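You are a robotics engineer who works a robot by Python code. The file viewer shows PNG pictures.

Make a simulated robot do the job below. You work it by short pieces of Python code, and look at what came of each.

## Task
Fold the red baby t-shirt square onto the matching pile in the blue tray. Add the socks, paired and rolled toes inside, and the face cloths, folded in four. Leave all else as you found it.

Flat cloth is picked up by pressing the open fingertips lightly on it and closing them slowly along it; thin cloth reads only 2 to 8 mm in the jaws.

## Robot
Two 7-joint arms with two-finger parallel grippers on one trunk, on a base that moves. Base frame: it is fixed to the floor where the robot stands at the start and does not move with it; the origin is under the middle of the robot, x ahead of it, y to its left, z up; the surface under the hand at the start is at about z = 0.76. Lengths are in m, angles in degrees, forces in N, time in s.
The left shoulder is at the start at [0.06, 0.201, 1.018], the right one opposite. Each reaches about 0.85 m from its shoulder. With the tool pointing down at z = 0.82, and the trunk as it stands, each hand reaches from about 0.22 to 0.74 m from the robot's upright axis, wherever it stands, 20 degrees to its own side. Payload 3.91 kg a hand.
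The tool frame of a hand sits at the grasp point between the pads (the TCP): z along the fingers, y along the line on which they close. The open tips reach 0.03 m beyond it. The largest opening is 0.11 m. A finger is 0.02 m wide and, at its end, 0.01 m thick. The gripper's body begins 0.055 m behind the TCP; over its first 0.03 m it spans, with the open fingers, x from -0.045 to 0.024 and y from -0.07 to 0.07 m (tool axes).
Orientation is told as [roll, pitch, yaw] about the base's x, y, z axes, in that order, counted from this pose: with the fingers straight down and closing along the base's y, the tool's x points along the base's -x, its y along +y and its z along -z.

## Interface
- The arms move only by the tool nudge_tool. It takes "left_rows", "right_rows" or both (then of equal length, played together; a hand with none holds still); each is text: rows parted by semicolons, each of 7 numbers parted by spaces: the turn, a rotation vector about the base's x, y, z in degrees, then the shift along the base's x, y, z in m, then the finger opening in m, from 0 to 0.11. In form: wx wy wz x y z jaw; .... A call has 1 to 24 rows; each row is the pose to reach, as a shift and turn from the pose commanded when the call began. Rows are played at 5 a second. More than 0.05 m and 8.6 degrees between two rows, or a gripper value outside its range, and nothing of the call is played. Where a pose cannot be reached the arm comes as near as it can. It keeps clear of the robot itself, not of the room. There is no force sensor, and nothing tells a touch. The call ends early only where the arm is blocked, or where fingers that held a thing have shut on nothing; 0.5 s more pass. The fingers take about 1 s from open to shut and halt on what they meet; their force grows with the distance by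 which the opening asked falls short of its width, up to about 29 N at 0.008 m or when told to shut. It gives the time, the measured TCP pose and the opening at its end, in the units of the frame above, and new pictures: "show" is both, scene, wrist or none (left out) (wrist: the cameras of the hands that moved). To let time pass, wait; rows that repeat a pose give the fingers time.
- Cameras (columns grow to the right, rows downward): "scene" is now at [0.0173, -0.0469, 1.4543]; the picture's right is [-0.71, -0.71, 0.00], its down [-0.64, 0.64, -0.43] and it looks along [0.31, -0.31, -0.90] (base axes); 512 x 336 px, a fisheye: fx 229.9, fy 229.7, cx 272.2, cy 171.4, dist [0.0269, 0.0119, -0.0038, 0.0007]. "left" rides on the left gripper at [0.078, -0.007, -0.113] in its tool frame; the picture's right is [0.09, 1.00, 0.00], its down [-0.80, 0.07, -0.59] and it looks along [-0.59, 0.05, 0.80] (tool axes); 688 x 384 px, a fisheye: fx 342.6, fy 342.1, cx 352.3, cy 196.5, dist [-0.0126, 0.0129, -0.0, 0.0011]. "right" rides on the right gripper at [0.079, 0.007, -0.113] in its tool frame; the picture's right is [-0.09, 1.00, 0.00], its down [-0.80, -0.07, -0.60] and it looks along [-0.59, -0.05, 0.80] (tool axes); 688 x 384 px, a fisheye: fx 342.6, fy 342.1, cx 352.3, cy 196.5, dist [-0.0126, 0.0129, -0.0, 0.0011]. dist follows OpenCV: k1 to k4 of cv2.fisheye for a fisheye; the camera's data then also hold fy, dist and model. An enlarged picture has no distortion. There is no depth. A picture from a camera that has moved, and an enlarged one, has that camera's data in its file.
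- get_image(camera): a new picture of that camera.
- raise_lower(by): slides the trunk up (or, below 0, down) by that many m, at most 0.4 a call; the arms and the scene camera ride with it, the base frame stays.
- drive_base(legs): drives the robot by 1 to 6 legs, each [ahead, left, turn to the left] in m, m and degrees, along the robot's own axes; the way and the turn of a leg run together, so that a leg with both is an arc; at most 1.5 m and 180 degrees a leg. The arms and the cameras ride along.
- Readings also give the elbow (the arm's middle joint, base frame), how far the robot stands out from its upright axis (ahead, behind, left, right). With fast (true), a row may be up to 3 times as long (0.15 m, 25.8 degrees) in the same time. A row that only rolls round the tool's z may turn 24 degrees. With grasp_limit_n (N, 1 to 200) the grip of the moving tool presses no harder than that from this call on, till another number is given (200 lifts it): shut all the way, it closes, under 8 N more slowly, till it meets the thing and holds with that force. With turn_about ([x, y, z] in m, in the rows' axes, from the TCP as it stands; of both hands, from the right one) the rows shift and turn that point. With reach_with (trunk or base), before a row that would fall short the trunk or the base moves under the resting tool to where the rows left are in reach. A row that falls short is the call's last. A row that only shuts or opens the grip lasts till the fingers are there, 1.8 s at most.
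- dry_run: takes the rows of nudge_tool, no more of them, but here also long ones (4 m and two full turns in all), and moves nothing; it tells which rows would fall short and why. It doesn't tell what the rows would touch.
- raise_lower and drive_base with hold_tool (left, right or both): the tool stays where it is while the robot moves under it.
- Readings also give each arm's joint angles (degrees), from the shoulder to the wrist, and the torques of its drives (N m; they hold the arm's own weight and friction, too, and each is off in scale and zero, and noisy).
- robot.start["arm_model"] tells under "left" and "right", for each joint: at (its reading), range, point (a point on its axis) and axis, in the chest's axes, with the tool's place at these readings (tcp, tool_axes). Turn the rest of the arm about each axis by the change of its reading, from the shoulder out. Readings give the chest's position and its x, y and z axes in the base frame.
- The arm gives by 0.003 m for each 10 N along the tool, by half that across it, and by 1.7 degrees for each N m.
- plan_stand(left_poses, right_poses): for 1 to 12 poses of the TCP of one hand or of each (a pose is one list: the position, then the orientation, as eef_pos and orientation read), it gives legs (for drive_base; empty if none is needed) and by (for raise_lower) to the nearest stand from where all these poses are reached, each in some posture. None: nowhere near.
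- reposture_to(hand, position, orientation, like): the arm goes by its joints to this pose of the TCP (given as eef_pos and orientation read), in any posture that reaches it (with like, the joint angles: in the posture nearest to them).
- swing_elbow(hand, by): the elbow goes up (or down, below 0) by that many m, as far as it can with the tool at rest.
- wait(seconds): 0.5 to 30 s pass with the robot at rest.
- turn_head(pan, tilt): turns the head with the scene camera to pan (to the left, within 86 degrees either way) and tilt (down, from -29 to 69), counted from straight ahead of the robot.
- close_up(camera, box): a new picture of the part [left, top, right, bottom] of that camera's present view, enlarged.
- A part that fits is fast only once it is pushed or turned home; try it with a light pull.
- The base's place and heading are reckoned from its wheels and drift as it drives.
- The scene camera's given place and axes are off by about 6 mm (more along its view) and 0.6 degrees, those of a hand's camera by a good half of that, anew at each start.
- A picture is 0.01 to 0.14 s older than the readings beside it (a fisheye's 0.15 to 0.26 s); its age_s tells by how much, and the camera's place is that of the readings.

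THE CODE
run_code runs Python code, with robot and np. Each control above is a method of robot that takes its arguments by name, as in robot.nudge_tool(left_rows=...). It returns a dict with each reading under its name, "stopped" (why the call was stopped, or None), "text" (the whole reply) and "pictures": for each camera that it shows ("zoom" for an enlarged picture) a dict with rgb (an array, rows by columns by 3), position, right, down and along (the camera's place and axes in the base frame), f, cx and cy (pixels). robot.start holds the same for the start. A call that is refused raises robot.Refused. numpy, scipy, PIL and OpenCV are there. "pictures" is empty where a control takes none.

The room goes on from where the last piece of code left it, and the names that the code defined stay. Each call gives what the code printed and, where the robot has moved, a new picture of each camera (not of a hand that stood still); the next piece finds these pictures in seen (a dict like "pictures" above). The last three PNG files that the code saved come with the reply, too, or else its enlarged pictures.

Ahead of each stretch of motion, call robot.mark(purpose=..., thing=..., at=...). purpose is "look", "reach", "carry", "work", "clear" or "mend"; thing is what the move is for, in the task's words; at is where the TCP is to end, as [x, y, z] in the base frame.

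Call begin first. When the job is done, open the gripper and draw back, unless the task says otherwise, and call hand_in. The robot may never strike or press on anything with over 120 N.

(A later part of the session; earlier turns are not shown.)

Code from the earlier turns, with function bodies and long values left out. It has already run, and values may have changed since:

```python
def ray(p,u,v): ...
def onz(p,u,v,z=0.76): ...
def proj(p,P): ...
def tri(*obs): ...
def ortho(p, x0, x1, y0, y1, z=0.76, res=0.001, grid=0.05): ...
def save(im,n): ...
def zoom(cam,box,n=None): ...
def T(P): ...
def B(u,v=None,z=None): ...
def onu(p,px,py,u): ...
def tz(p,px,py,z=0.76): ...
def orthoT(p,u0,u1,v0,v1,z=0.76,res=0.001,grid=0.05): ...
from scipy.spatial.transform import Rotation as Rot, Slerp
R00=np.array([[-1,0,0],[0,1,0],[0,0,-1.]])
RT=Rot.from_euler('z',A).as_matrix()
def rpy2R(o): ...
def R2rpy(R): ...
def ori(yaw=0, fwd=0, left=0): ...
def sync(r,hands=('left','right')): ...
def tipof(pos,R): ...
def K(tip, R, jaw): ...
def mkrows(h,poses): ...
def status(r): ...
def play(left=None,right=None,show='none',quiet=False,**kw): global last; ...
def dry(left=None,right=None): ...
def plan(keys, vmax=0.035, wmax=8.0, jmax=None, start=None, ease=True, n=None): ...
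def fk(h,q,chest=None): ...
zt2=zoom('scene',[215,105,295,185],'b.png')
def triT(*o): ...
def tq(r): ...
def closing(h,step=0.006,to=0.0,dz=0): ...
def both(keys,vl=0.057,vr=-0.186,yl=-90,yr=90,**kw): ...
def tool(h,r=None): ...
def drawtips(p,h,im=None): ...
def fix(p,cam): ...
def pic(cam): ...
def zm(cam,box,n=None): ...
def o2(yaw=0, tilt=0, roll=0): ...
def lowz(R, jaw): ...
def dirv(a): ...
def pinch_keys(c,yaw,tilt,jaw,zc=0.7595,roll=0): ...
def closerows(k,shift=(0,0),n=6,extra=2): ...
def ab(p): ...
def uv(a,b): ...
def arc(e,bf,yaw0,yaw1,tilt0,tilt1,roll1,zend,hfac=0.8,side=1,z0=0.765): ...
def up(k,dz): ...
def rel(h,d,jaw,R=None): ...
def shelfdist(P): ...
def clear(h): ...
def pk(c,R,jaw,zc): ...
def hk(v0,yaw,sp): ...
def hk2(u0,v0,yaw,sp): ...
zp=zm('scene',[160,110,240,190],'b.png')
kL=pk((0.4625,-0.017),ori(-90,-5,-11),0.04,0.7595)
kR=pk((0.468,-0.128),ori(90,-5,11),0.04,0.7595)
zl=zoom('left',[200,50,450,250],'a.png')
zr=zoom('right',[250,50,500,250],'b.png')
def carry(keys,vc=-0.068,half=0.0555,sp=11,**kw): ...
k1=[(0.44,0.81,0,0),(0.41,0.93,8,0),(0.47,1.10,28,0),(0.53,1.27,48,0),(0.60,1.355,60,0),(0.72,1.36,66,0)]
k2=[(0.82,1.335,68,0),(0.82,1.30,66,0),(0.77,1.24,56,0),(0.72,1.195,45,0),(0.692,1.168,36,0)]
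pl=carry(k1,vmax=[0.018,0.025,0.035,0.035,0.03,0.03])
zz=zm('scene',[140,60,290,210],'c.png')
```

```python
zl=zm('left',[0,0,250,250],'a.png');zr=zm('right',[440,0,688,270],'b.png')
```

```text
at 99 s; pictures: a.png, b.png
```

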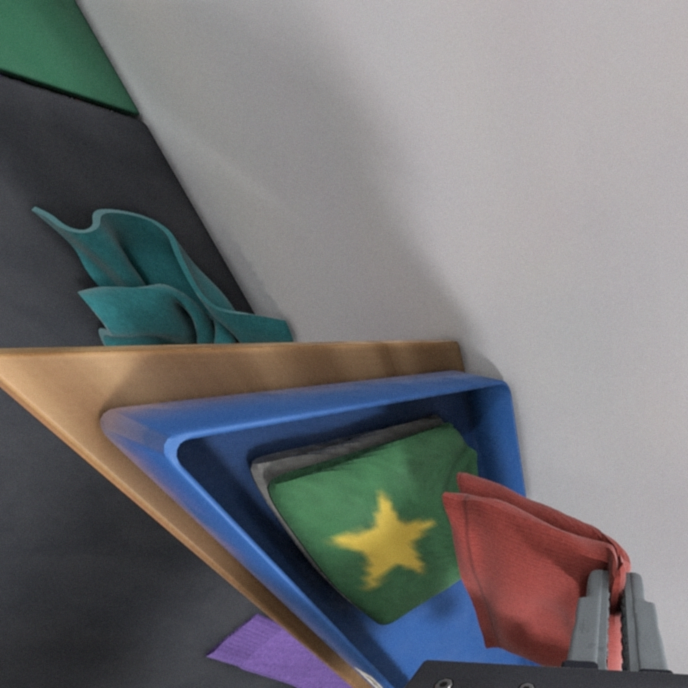

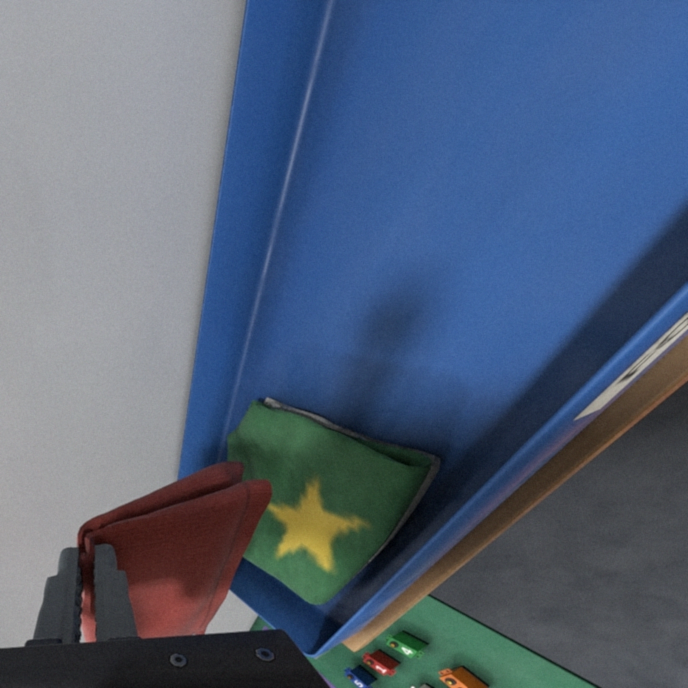

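```python
for n,a,b in [('nearL',(270,484),(316,604)),('nearR',(383,623),(430,466)),('star L',(382,491),(277,557)),('star R',(424,570),(316,478)),('star BL',(332,540),(328,571)),('star BR',(365,590),(370,524)),('rim FL',(170,445),(315,658)),('hem R',(487,646),(269,483)),('shelf',(-25,351),(345,648))]:
    print(n,triT((zl,*a),(zr,*b)))
save(orthoT(pic('left'),0.62,0.90,-0.2,0.08,z=1.14,res=0.0005,grid=0.02),'a.png')
save(orthoT(pic('right'),0.62,0.90,-0.2,0.08,z=1.14,res=0.0005,grid=0.02),'b.png')
print('collar tips scene', T(onu(zz,181,270,0.74)),T(onu(zz,262,260,0.74)),T(onu(zz,129,250,0.73)),T(onu(zz,287,239,0.73)))
```

```text
nearL (array([0.6822, 0.0006, 1.1386]), [0.0006, 0.0006])
nearR (array([ 0.6829, -0.1356,  1.1349]), [0.0027, 0.0027])
star L (array([ 0.7374, -0.0232,  1.1435]), [0.0019, 0.0019])
star R (array([ 0.7405, -0.1067,  1.1403]), [0.0016, 0.0016])
star BL (array([ 0.6893, -0.0415,  1.1441]), [0.0007, 0.0007])
star BR (array([ 0.687 , -0.0915,  1.141 ]), [0.0015, 0.0015])
rim FL (array([0.6505, 0.034 , 1.1624]), [0.0041, 0.0041])
hem R (array([ 0.7129, -0.1402,  1.2369]), [0.0001, 0.0001])
shelf (array([0.6429, 0.0589, 1.1009]), [0.0018, 0.0018])
collar tips scene [ 0.74   -0.0226  1.2087] [ 0.74   -0.1104  1.2051] [0.73   0.0192 1.2471] [ 0.73   -0.1422  1.2319]
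at 99 s; pictures: a.png, b.png
```

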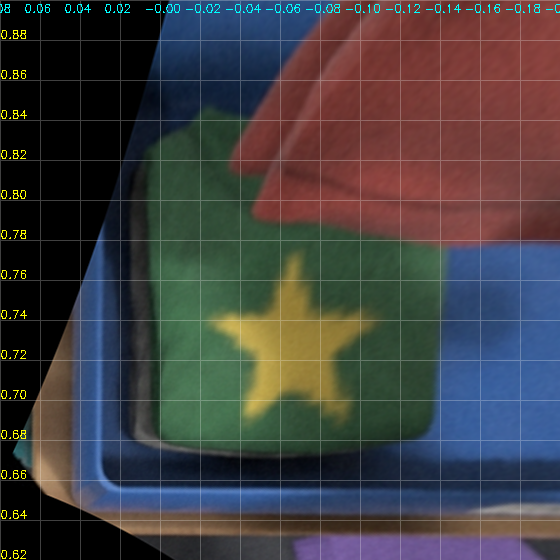

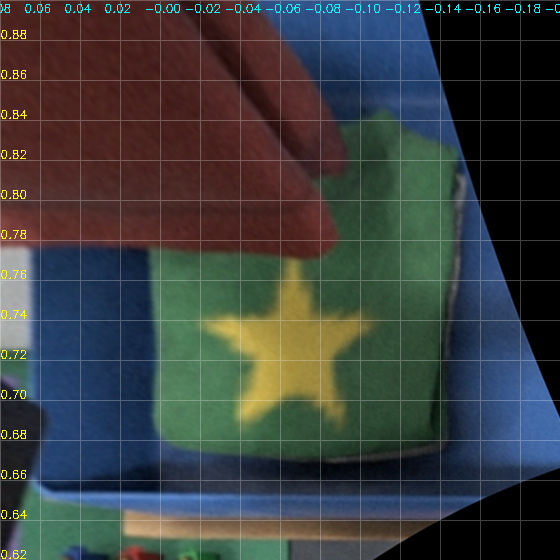

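```python
k2=[(0.80,1.345,68,0),(0.842,1.312,68,0),(0.832,1.287,65,0),(0.79,1.25,58,0),(0.745,1.21,48,0)]
pl=carry(k2,vc=-0.0695,vmax=[0.025,0.018,0.012,0.016,0.016]); dry(**pl)
r=play(**pl)
zl=zm('left',[100,0,460,280],'a.png');zr=zm('right',[230,0,590,280],'b.png')
zz=zm('scene',[150,95,250,195],'c.png')
```

```text
every row is in reach
t=102.7 stopped=None
 left tip [ 0.7449 -0.0146  1.2097] err [-0.2 -0.8 -0.4] rot 0.4 gap 0.0068 elbow [0.33 0.22 1.3 ] q [  9  57  66  58 -88  59 -52]
 right tip [ 0.7456 -0.1257  1.2099] err [ 0.6 -0.7 -0.1] rot 0.1 gap 0.0072 elbow [ 0.3  -0.33  1.36] q [ -8  48  26  55 -54  44 -56]
at 103 s; pictures: scene, right, left, a.png, b.png, c.png
```

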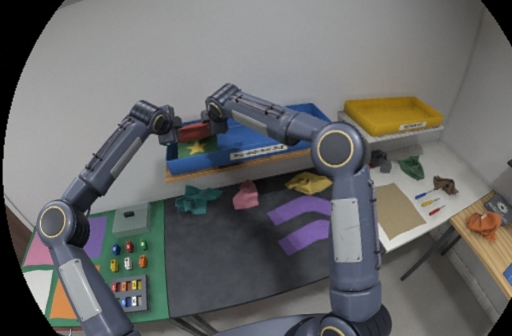

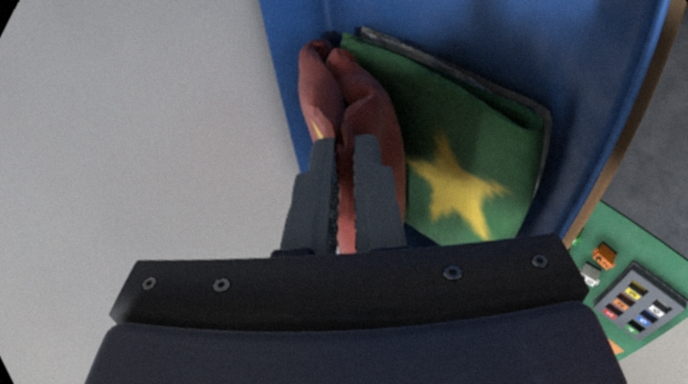

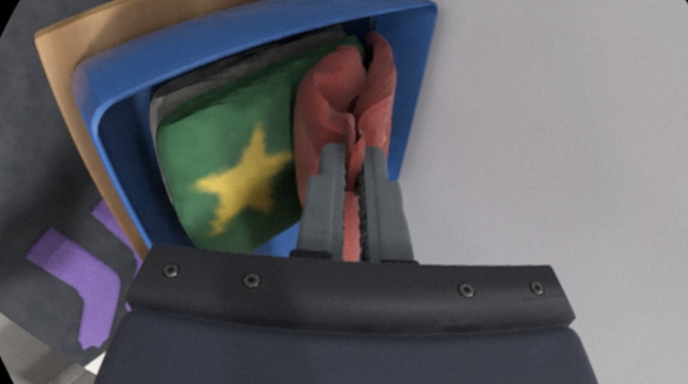

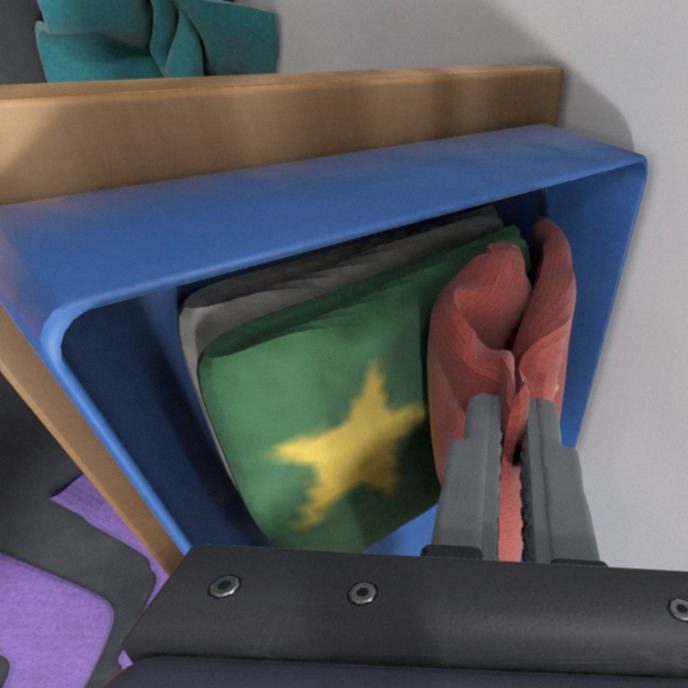

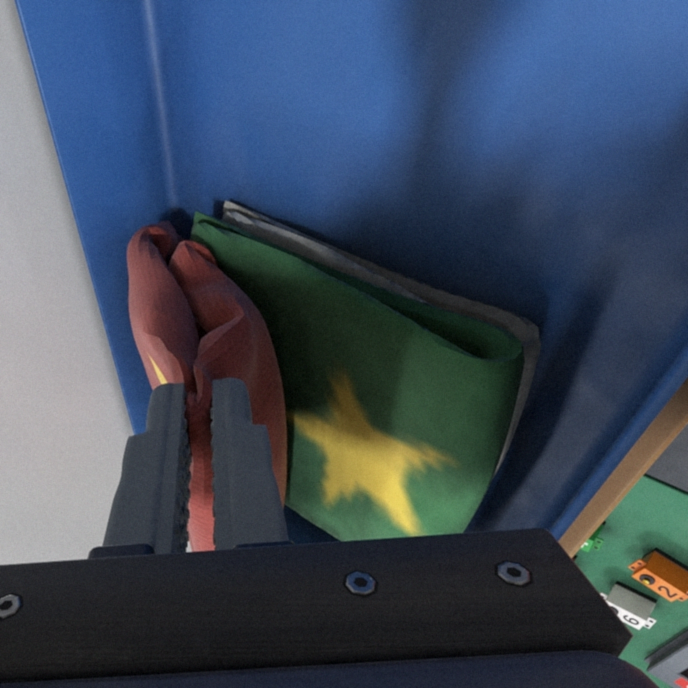

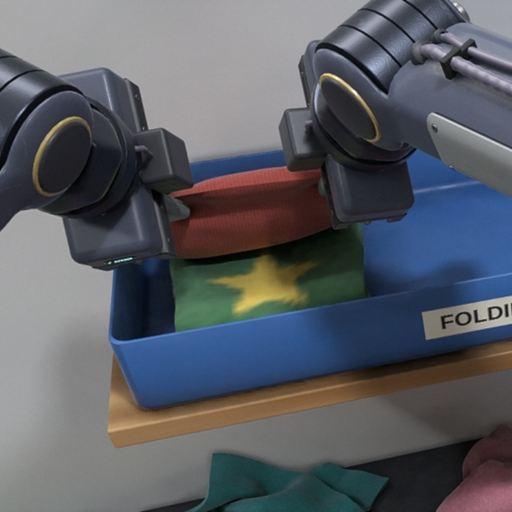

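```python
pl=carry([(0.715,1.183,41,0),(0.696,1.163,36,0)],vc=-0.0695,vmax=[0.014,0.01])
r=play(**pl)
zl=zm('left',[100,0,560,300],'a.png');zr=zm('right',[130,0,590,300],'b.png')
zz=zm('scene',[160,105,240,185],'c.png')
```

```text
t=105.2 stopped=None
 left tip [ 0.6956 -0.0144  1.1625] err [-0.3 -0.5 -0.4] rot 0.3 gap 0.0068 elbow [0.33 0.24 1.29] q [ 12  57  67  64 -81  67 -49]
 right tip [ 0.6969 -0.1261  1.1628] err [ 0.8 -1.1 -0.2] rot 0.2 gap 0.0072 elbow [ 0.3  -0.34  1.37] q [ -6  46  27  62 -49  51 -56]
at 106 s; pictures: scene, right, left, a.png, b.png, c.png
```

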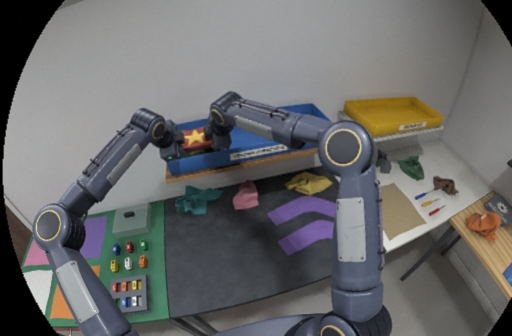

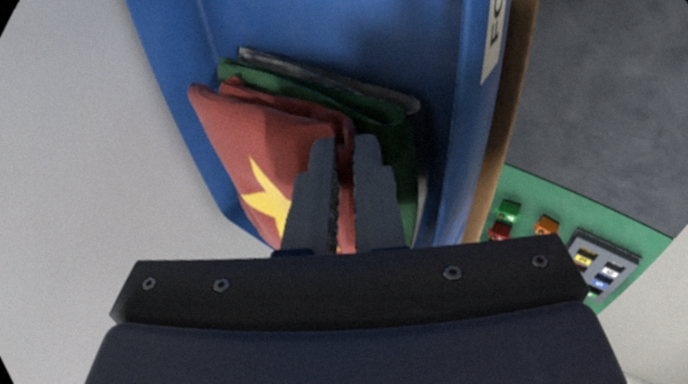

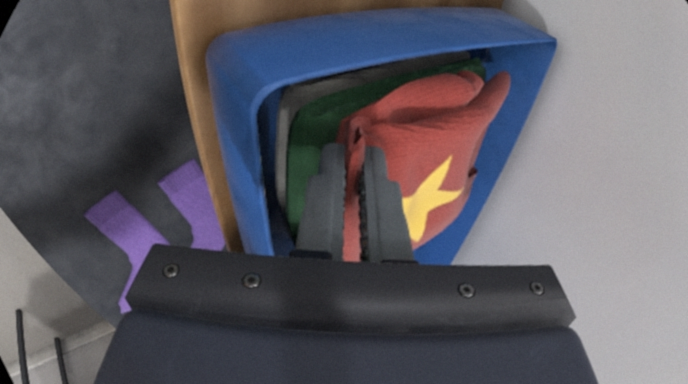

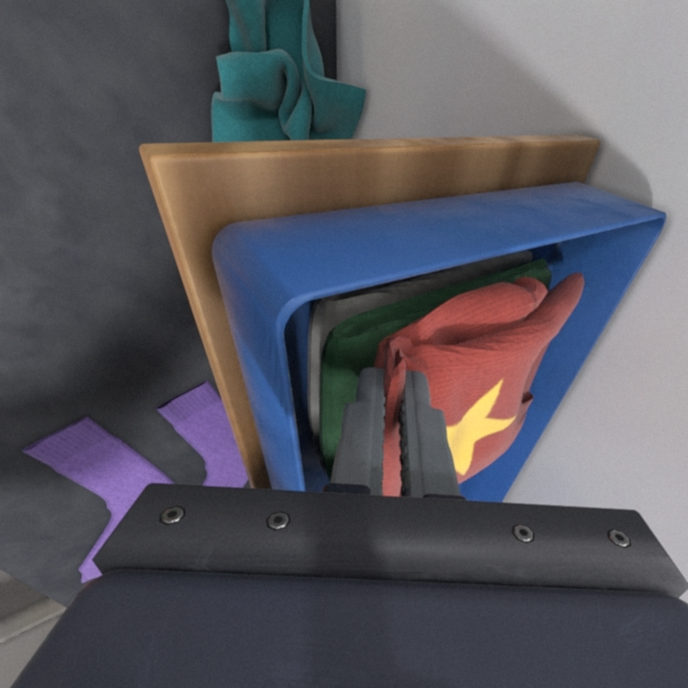

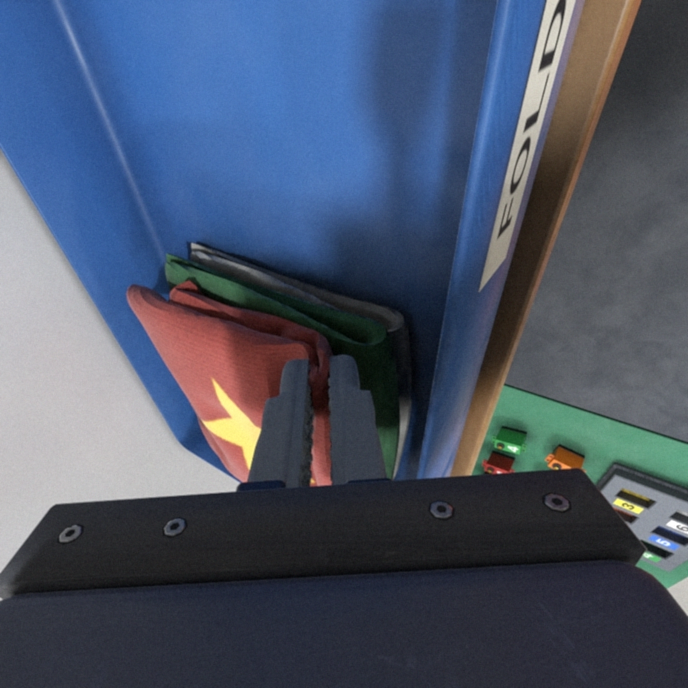

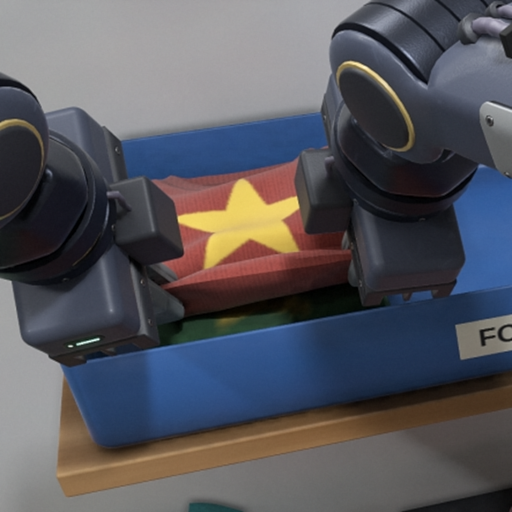

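```python
save(orthoT(zz,0.62,0.90,-0.2,0.08,z=1.16,res=0.0005,grid=0.02),'c.png')
zl=zm('left',[380,30,540,200],'a.png');zr=zm('right',[160,30,340,200],'b.png')
```

```text
at 106 s; pictures: c.png, a.png, b.png
```

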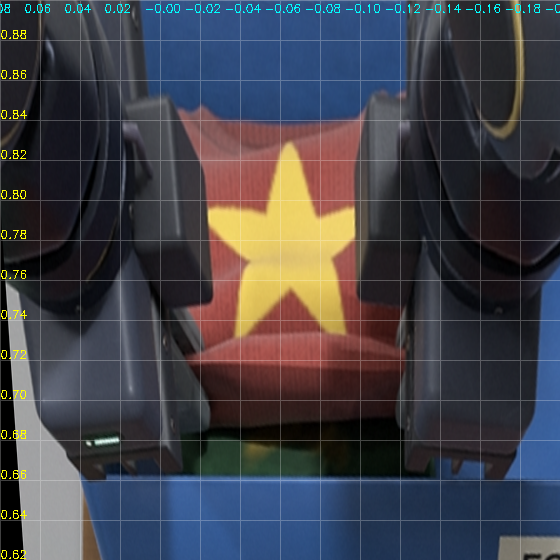

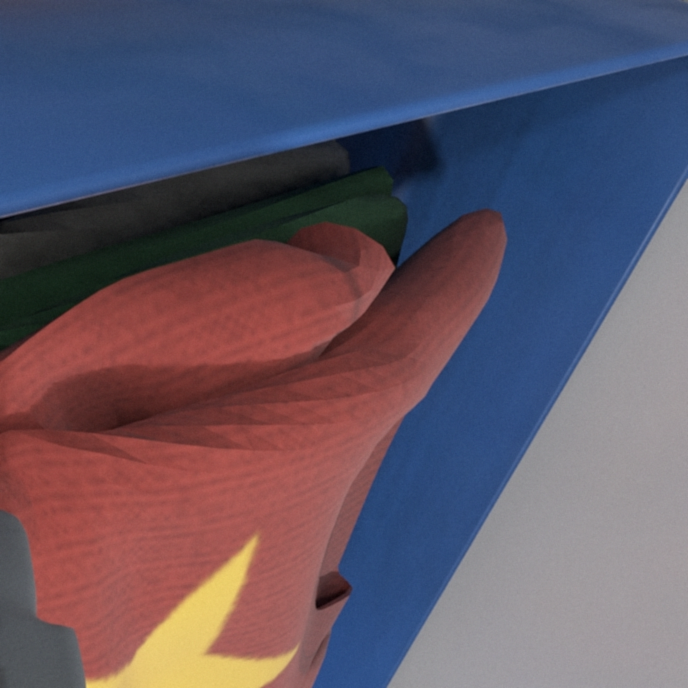

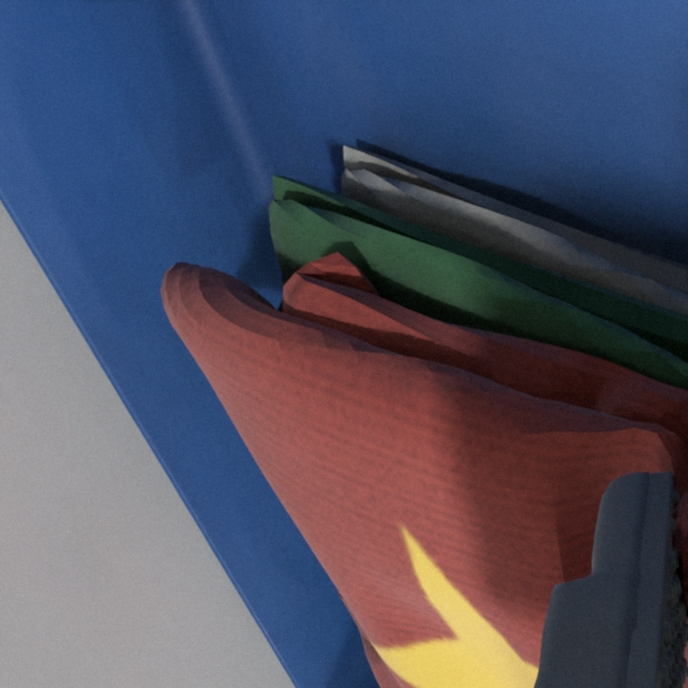

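```python
robot.mark(purpose='clear',thing='red baby t-shirt',at=B(0.60,-0.012,1.27).tolist())
c,s_=np.cos(np.radians(34)),np.sin(np.radians(34))
u0,z0=0.686,1.160
ks=[(u0,z0,34,0),(u0+0.006*c,z0+0.006*s_,34,0.018),(u0+0.011*c,z0+0.011*s_,34,0.029)]
u1,z1_=ks[-1][:2]
ks+=[(u1-0.025*s_,z1_+0.025*c,34,0.029),(u1-0.06*s_,z1_+0.06*c,34,0.032),(0.62,1.25,34,0.04)]
pl=carry(ks,vc=-0.0695,vmax=[0.006,0.004,0.004,0.01,0.015,0.025])
r=play(**pl)
zl=zm('left',[200,0,560,280],'a.png');zr=zm('right',[130,0,490,280],'b.png')
zz=zm('scene',[160,105,240,185],'c.png')
```

```text
t=109.5 stopped=None
 left tip [ 0.6195 -0.0145  1.2488] err [-0.5 -0.6 -1.2] rot 0.4 gap 0.0410 elbow [0.29 0.25 1.34] q [ 13  45  73  69 -73  77 -46]
 right tip [ 0.6205 -0.1257  1.2501] err [ 0.4 -0.7  0.1] rot 0.2 gap 0.0412 elbow [ 0.24 -0.36  1.41] q [ -9  34  30  67 -44  61 -54]
at 110 s; pictures: scene, right, left, a.png, b.png, c.png
```

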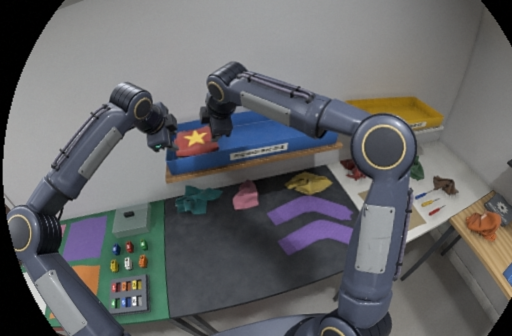

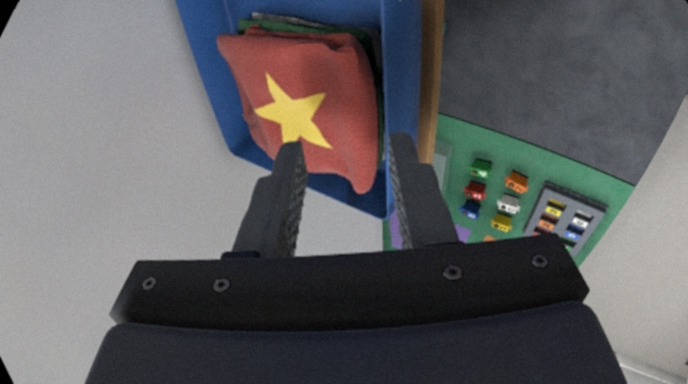

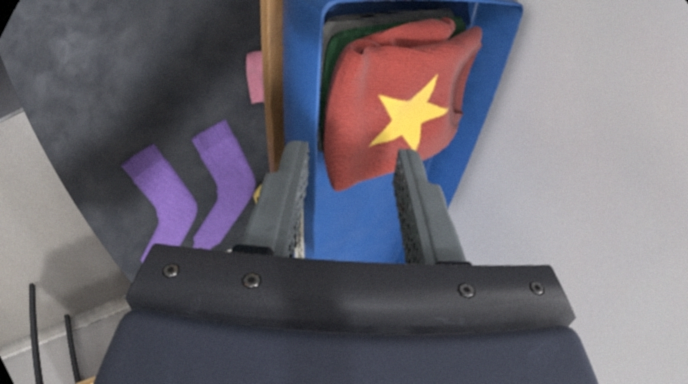

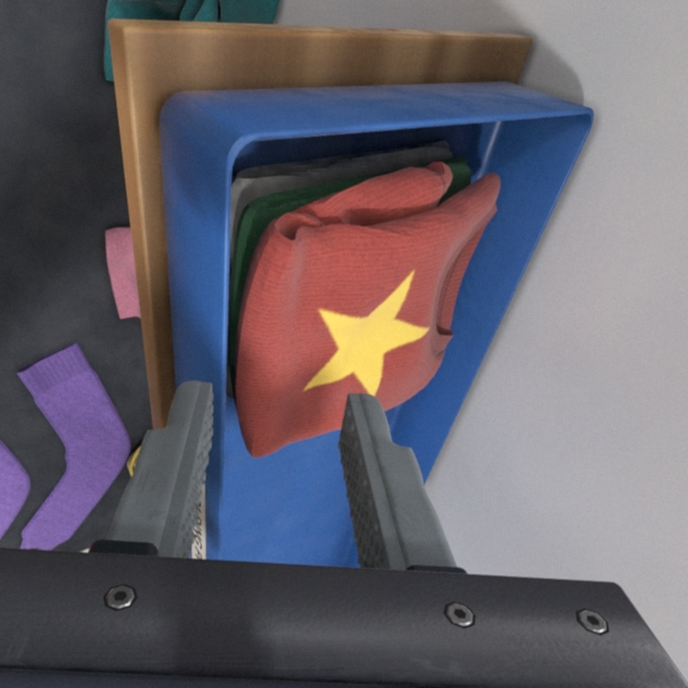

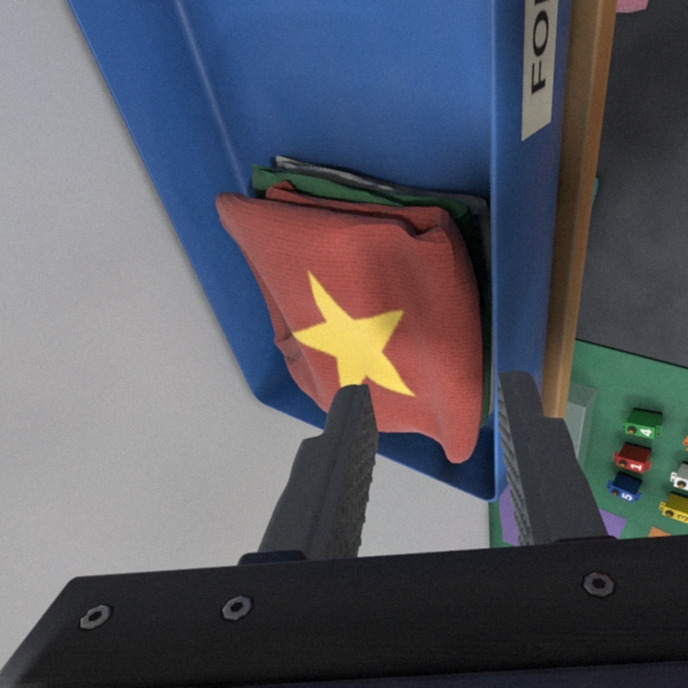

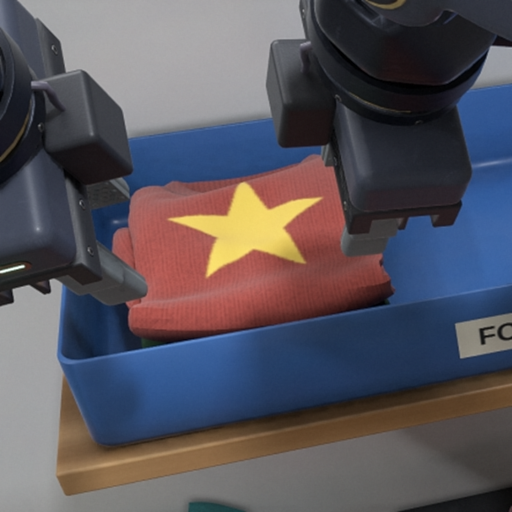

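```python
print('star top',triT((zl,429,328),(zr,293,334)))
print('star BL',triT((zl,318,309),(zr,415,396)),'BR',triT((zl,303,390),(zr,403,310)))
print('star L',triT((zl,414,270),(zz,167,219)),'R',triT((zr,308,272),(zz,323,198)))
print('near R',triT((zl,255,457),(zr,452,232)),'near L',triT((zl,278,228),(zr,462,460)))
print('near mid',triT((zl,238,360),(zr,481,340)))
print('shoulder L',triT((zl,497,177),(zz,133,192)),triT((zl,497,177),(zr,300,385)),'R',triT((zr,218,200),(zl,433,375)))
print('collar',triT((zl,453,336),(zz,314,155)),triT((zr,275,342),(zz,172,181)))
print('hem L',triT((zl,445,163),(zz,115,232)))
print('green shoulder R',triT((zr,252,168),(zt2,372,141)))
```

```text
star top (array([ 0.78  , -0.0665,  1.1792]), [0.0015, 0.0015])
star BL (array([ 0.6992, -0.0396,  1.1688]), [0.0009, 0.0009]) BR (array([ 0.7008, -0.0946,  1.1654]), [0.0007, 0.0007])
star L (array([ 0.7475, -0.0229,  1.1836]), [0.0028, 0.0028]) R (array([ 0.748 , -0.1135,  1.1825]), [0.0008, 0.0008])
near R (array([ 0.67  , -0.1384,  1.163 ]), [0.0012, 0.0012]) near L (array([0.6709, 0.004 , 1.1671]), [0.0004, 0.0004])
near mid (array([ 0.6661, -0.0747,  1.1464]), [0.0, 0.0])
shoulder L (array([0.8283, 0.0031, 1.1573]), [0.0042, 0.0042]) (array([0.8247, 0.0048, 1.1572]), [0.002, 0.002]) R (array([ 0.8314, -0.1319,  1.1607]), [0.0018, 0.0018])
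collar (array([ 0.8568, -0.1124,  1.1492]), [0.0027, 0.0027]) (array([ 0.8544, -0.0197,  1.1491]), [0.0015, 0.0015])
hem L (array([0.7802, 0.014 , 1.1588]), [0.005, 0.005])
green shoulder R (array([ 0.8406, -0.1366,  1.13  ]), [0.0036, 0.0036])
at 110 s; pictures: none, as the robot has not moved
```

```python
robot.mark(purpose='work',thing='red baby t-shirt: pat it flat on the pile',at=B(0.73,-0.025,1.185).tolist())
ks=[(0.725,1.22,34,0.016),(0.748,1.19,34,0.012),(0.748,1.164,34,0.012)]
pl=carry(ks,vc=-0.068,half=0.043,sp=14,vmax=[0.028,0.016,0.008])
dry(**pl)
r=play(left=pl['left']+pl['left'][-1:],right=pl['right']+pl['right'][-1:])
robot.mark(purpose='clear',thing='red baby t-shirt',at=B(0.60,-0.012,1.27).tolist())
pl=carry([(0.745,1.195,34,0.012),(0.70,1.235,34,0.025),(0.62,1.25,34,0.04)],vc=-0.0695,half=0.05,sp=13,vmax=[0.012,0.025,0.03])
r=play(**pl)
zl=zm('left',[200,0,560,280],'a.png');zr=zm('right',[130,0,490,280],'b.png')
zz=zm('scene',[160,105,240,185],'c.png')
```

```text
every row is in reach
t=112.3 stopped=None
 left tip [ 0.7473 -0.0252  1.1646] err [-0.8 -0.3  0.6] rot 0.2 gap 0.0118 elbow [0.36 0.19 1.27] q [  4  64  66  42 -77  69 -63]
 right tip [ 0.7485 -0.112   1.1649] err [ 0.3 -1.1  0.8] rot 0.4 gap 0.0120 elbow [ 0.34 -0.3   1.32] q [ -9  58  29  38 -44  59 -68]
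t=115.3 stopped=None
 left tip [ 0.6194 -0.0197  1.2491] err [-0.6 -0.3 -0.9] rot 0.2 gap 0.0402 elbow [0.29 0.25 1.34] q [ 14  46  74  69 -72  76 -47]
 right tip [ 0.6194 -0.1198  1.2499] err [-0.5 -0.3 -0. ] rot 0.3 gap 0.0400 elbow [ 0.24 -0.36  1.41] q [ -8  34  32  67 -43  61 -55]
at 115 s; pictures: scene, right, left, a.png, b.png, c.png
```

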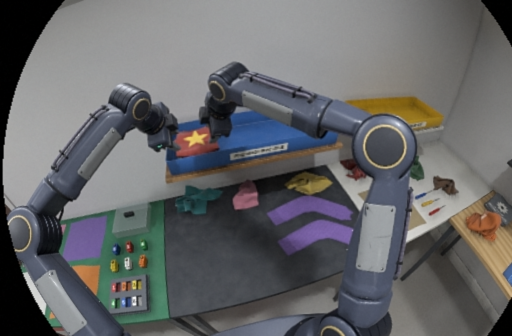

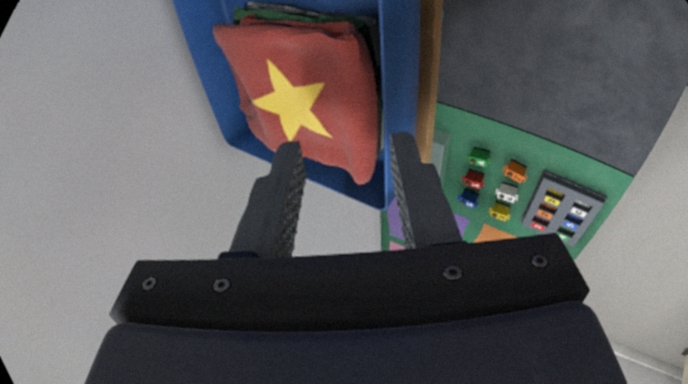

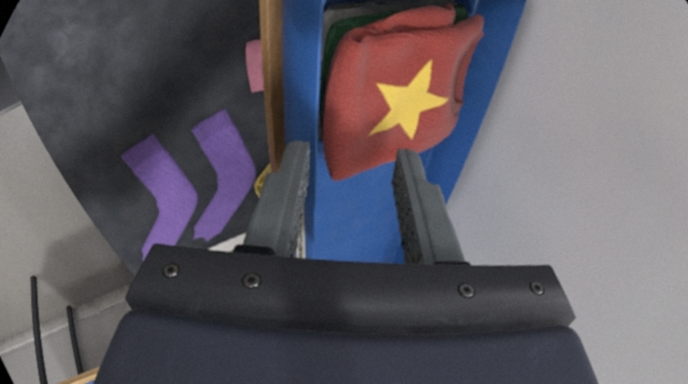

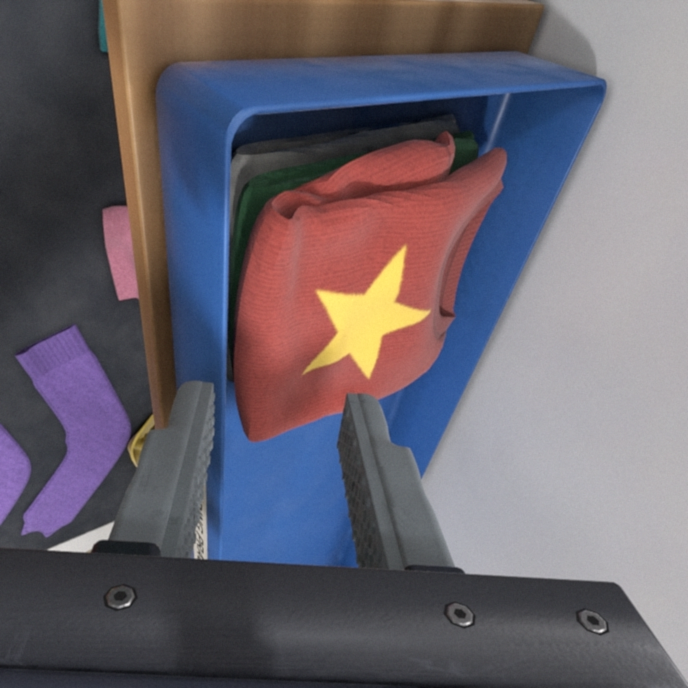

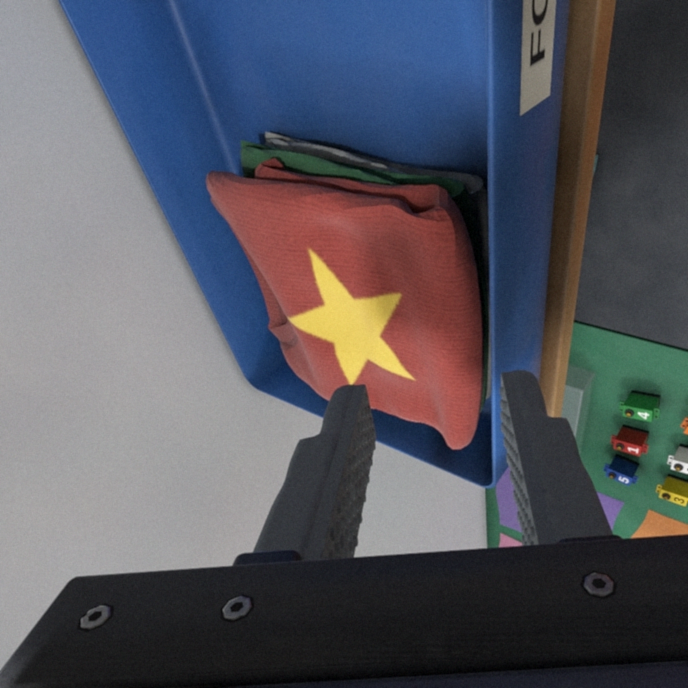

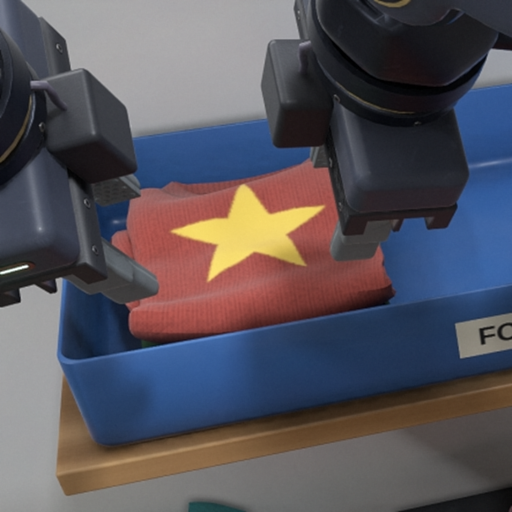

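```python
print('star',triT((zl,430,312),(zr,288,318)),triT((zl,405,244),(zr,352,390)),triT((zl,369,379),(zr,309,249)))
zs1=zm('scene',[260,165,375,270],'a.png')
zs2=zm('scene',[168,170,270,230],'b.png')
save(orthoT(zs1,0.28,0.9,-0.75,-0.25,z=0.764,res=0.0008,grid=0.05),'c.png')
```

```text
star (array([ 0.7771, -0.0667,  1.1793]), [0.0014, 0.0014]) (array([ 0.7428, -0.0209,  1.1762]), [0.0014, 0.0014]) (array([ 0.7488, -0.1112,  1.1724]), [0.001, 0.001])
at 115 s; pictures: a.png, b.png, c.png
```

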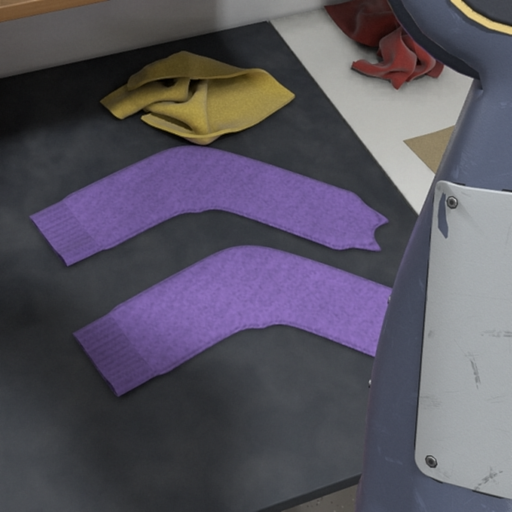

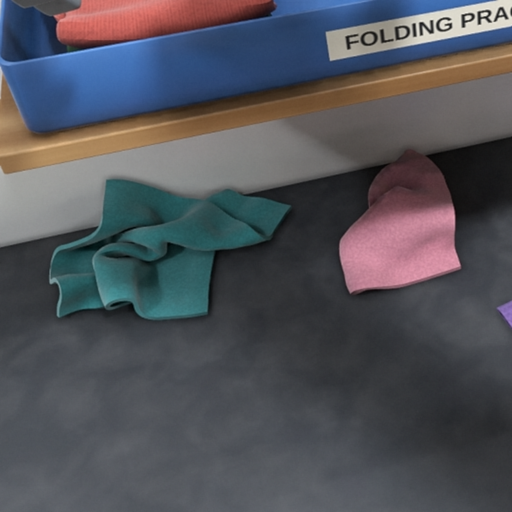

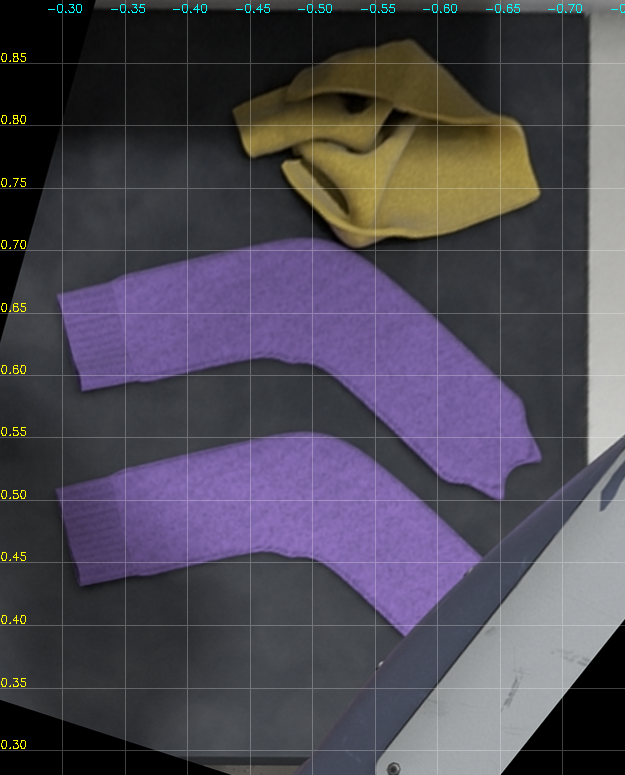

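```python
robot.mark(purpose='reach',thing='socks: far sock, cuff and toe',at=B(0.62,-0.335,0.79).tolist())
r=robot.drive_base(legs=[[0,-0.22,0]]); last=r; sync(r); status(r); print(r['robot x, y, heading'],T(r['chest position']))
zs1=zm('scene',[190,160,345,290],'a.png')
save(orthoT(zs1,0.28,0.9,-0.75,-0.25,z=0.764,res=0.0008,grid=0.05),'b.png')
```

```text
t=117.3 stopped=None
 left tip [ 0.6201 -0.236   1.2492] err [0. 0. 0.] rot 0.0 gap 0.0402 elbow [0.29 0.04 1.34] q [ 14  46  74  69 -72  76 -47]
 right tip [ 0.62   -0.3367  1.25  ] err [0. 0. 0.] rot 0.0 gap 0.0400 elbow [ 0.24 -0.57  1.41] q [ -8  34  32  67 -43  61 -55]
[-0.0543, -0.2947, -10.0] [-0.0032 -0.3     1.1379]
at 117 s; pictures: scene, right, left, a.png, b.png
```

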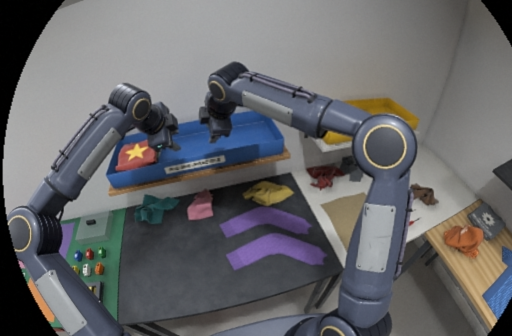

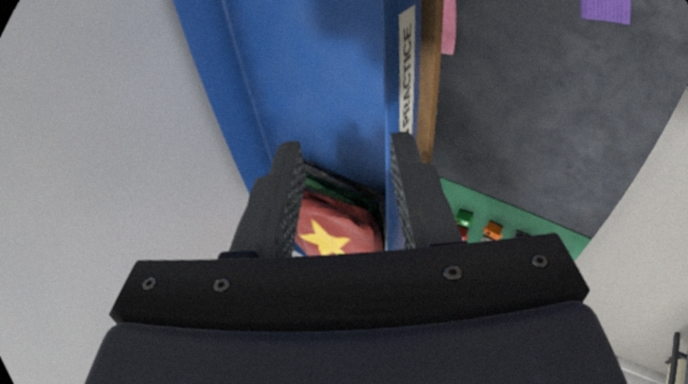

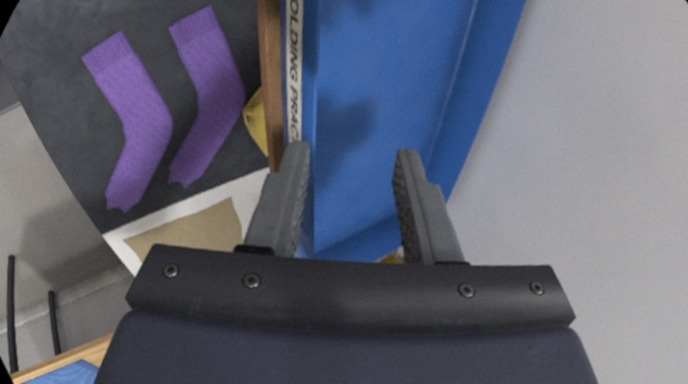

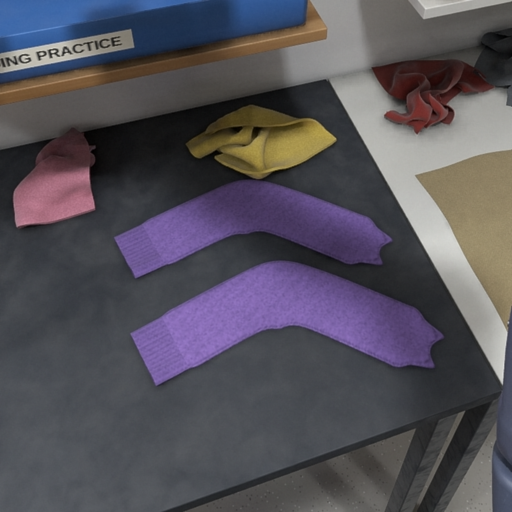

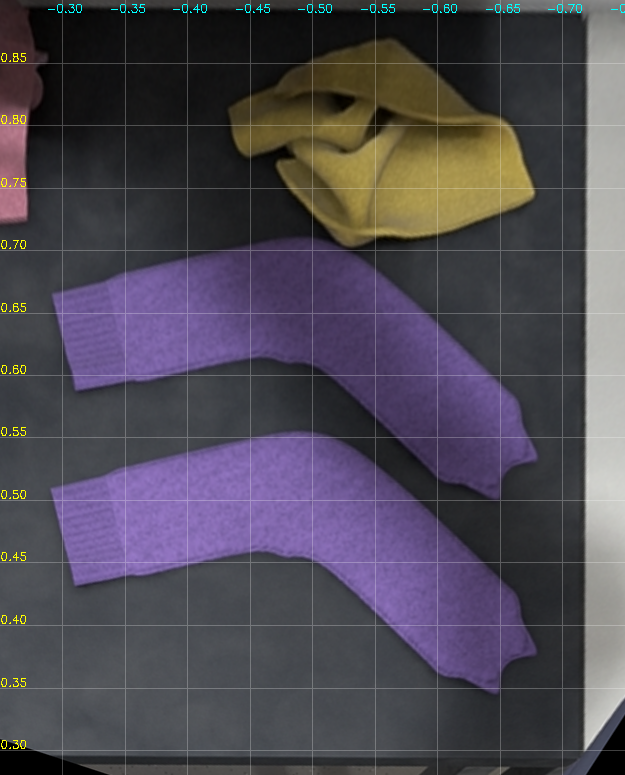

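```python
cC=np.array([0.634,-0.327]);cT=np.array([0.547,-0.639])
kL=pk(cC,o2(14,20),0.028,0.7600);kR=pk(cT,o2(-48.6,8),0.028,0.7600)
Lk=[K((0.55,-0.24,1.19),ori(-68,30,-8),0.04),K((0.52,-0.27,0.98),ori(-25,22,0),0.034),K((0.58,-0.315,0.84),o2(8,20),0.028),up(kL,0.035)]
Rk=[K((0.55,-0.39,1.19),ori(60,28,8),0.04),K((0.51,-0.53,0.98),ori(0,16,0),0.034),K((0.535,-0.625,0.84),o2(-40,9),0.028),up(kR,0.035)]
pl=plan({'left':Lk,'right':Rk},vmax=[0.035,0.042,0.04,0.022]); print(len(pl['left']))
dry(**pl)
r=play(**pl); print(clear('left'),clear('right'))
L3=pic('left');R3=pic('right')
save(orthoT(L3,0.55,0.72,-0.42,-0.25,z=0.765,res=0.0003,grid=0.02),'a.png')
save(orthoT(R3,0.47,0.64,-0.72,-0.55,z=0.765,res=0.0003,grid=0.02),'b.png')
zoom('right',[250,30,450,200],'c.png')
```

```text
21
every row is in reach
t=122.6 stopped=None
 left tip [ 0.6336 -0.327   0.7991] err [-0.4 -0.1  0.7] rot 0.3 gap 0.0280 elbow [ 0.39 -0.11  1.15] q [ -3  89  39  58 -92  60  79]
 right tip [ 0.5474 -0.6385  0.796 ] err [ 0.5  0.5 -0.4] rot 0.2 gap 0.0280 elbow [ 0.34 -0.61  1.28] q [ 10  59 -10  81 -30  31  58]
0.099 0.12
at 123 s; pictures: scene, right, left, a.png, b.png, c.png
```

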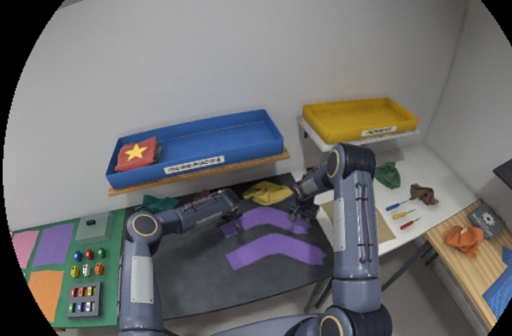

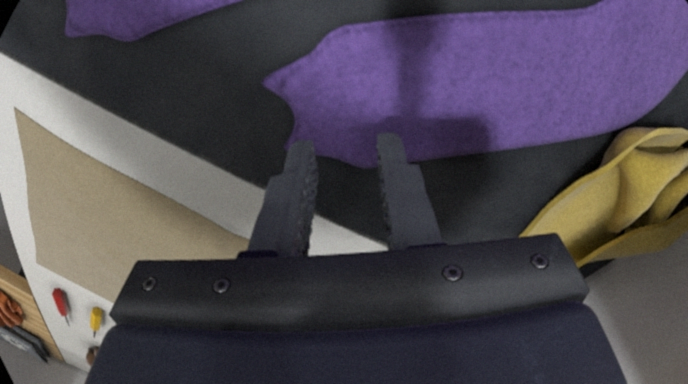

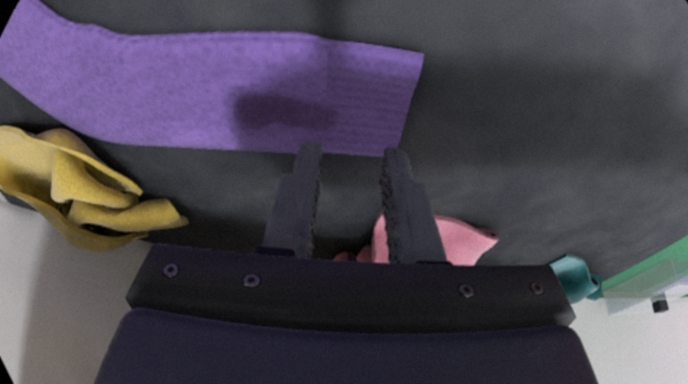

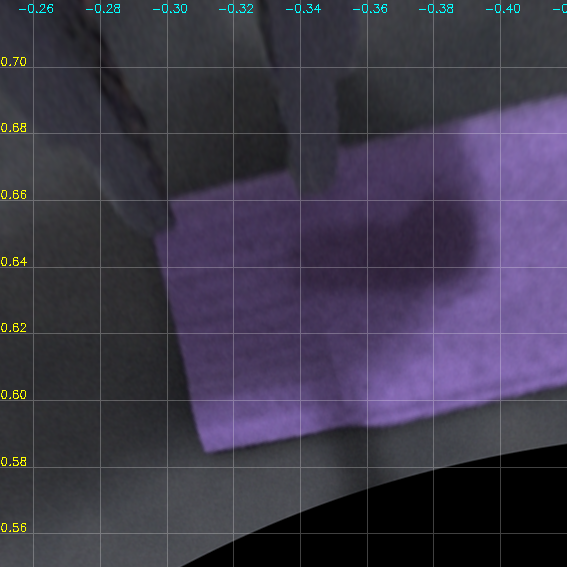

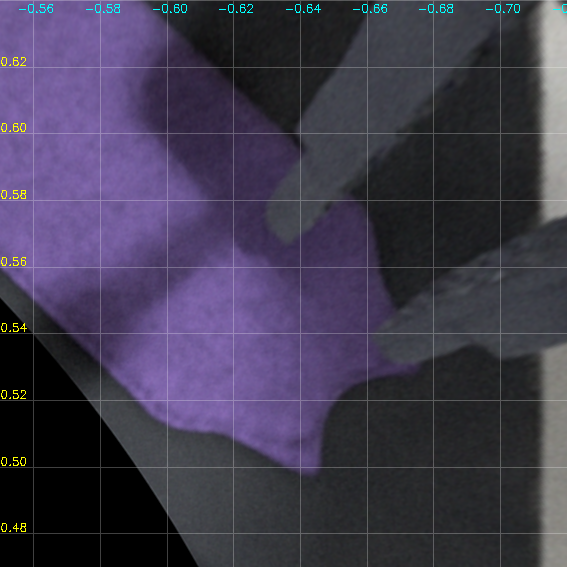

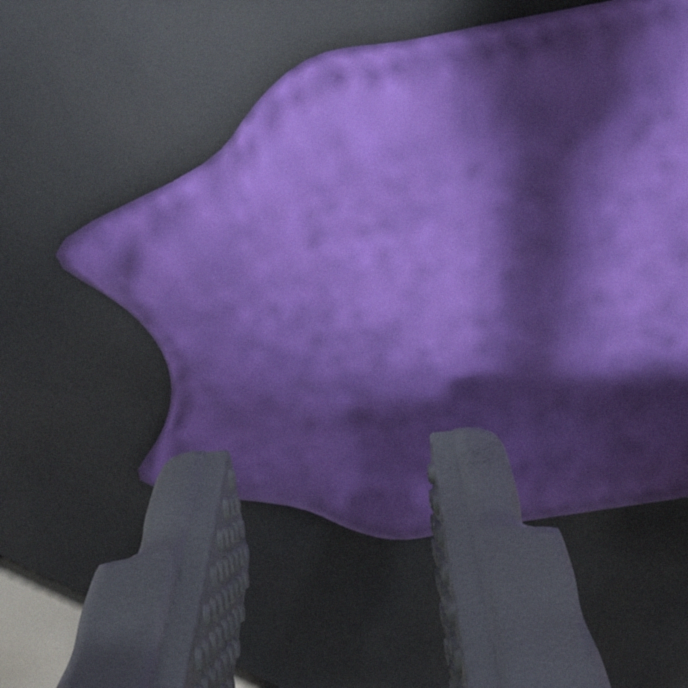

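```python
cC=np.array([0.632,-0.324]);cT=np.array([0.541,-0.638])
kL=pk(cC,o2(14,20),0.028,0.7603);kR=pk(cT,o2(-48.6,8),0.028,0.7603)
sL=0.010*np.array([0.24,-0.97]);sR=0.010*np.array([0.75,0.66])
pl=plan({'left':[up(kL,0.014),kL],'right':[up(kR,0.014),kR]},vmax=[0.014,0.007],wmax=4)
r=play(left=pl['left']+[kL]+closerows(kL,sL),right=pl['right']+[kR]+closerows(kR,sR))
zl=zoom('left',[250,50,450,250],'a.png');zr=zoom('right',[250,50,450,250],'b.png')
```

```text
t=125.5 stopped=None
 left tip [ 0.6341 -0.3333  0.7656] err [-0.2  0.3  1.9] rot 0.4 gap 0.0044 elbow [ 0.39 -0.13  1.13] q [ -3  94  39  53 -94  58  79]
 right tip [ 0.5486 -0.632   0.7636] err [ 0.2 -0.5  1.9] rot 0.3 gap 0.0036 elbow [ 0.35 -0.61  1.26] q [ 11  64 -10  79 -31  29  60]
at 126 s; pictures: scene, right, left, a.png, b.png
```

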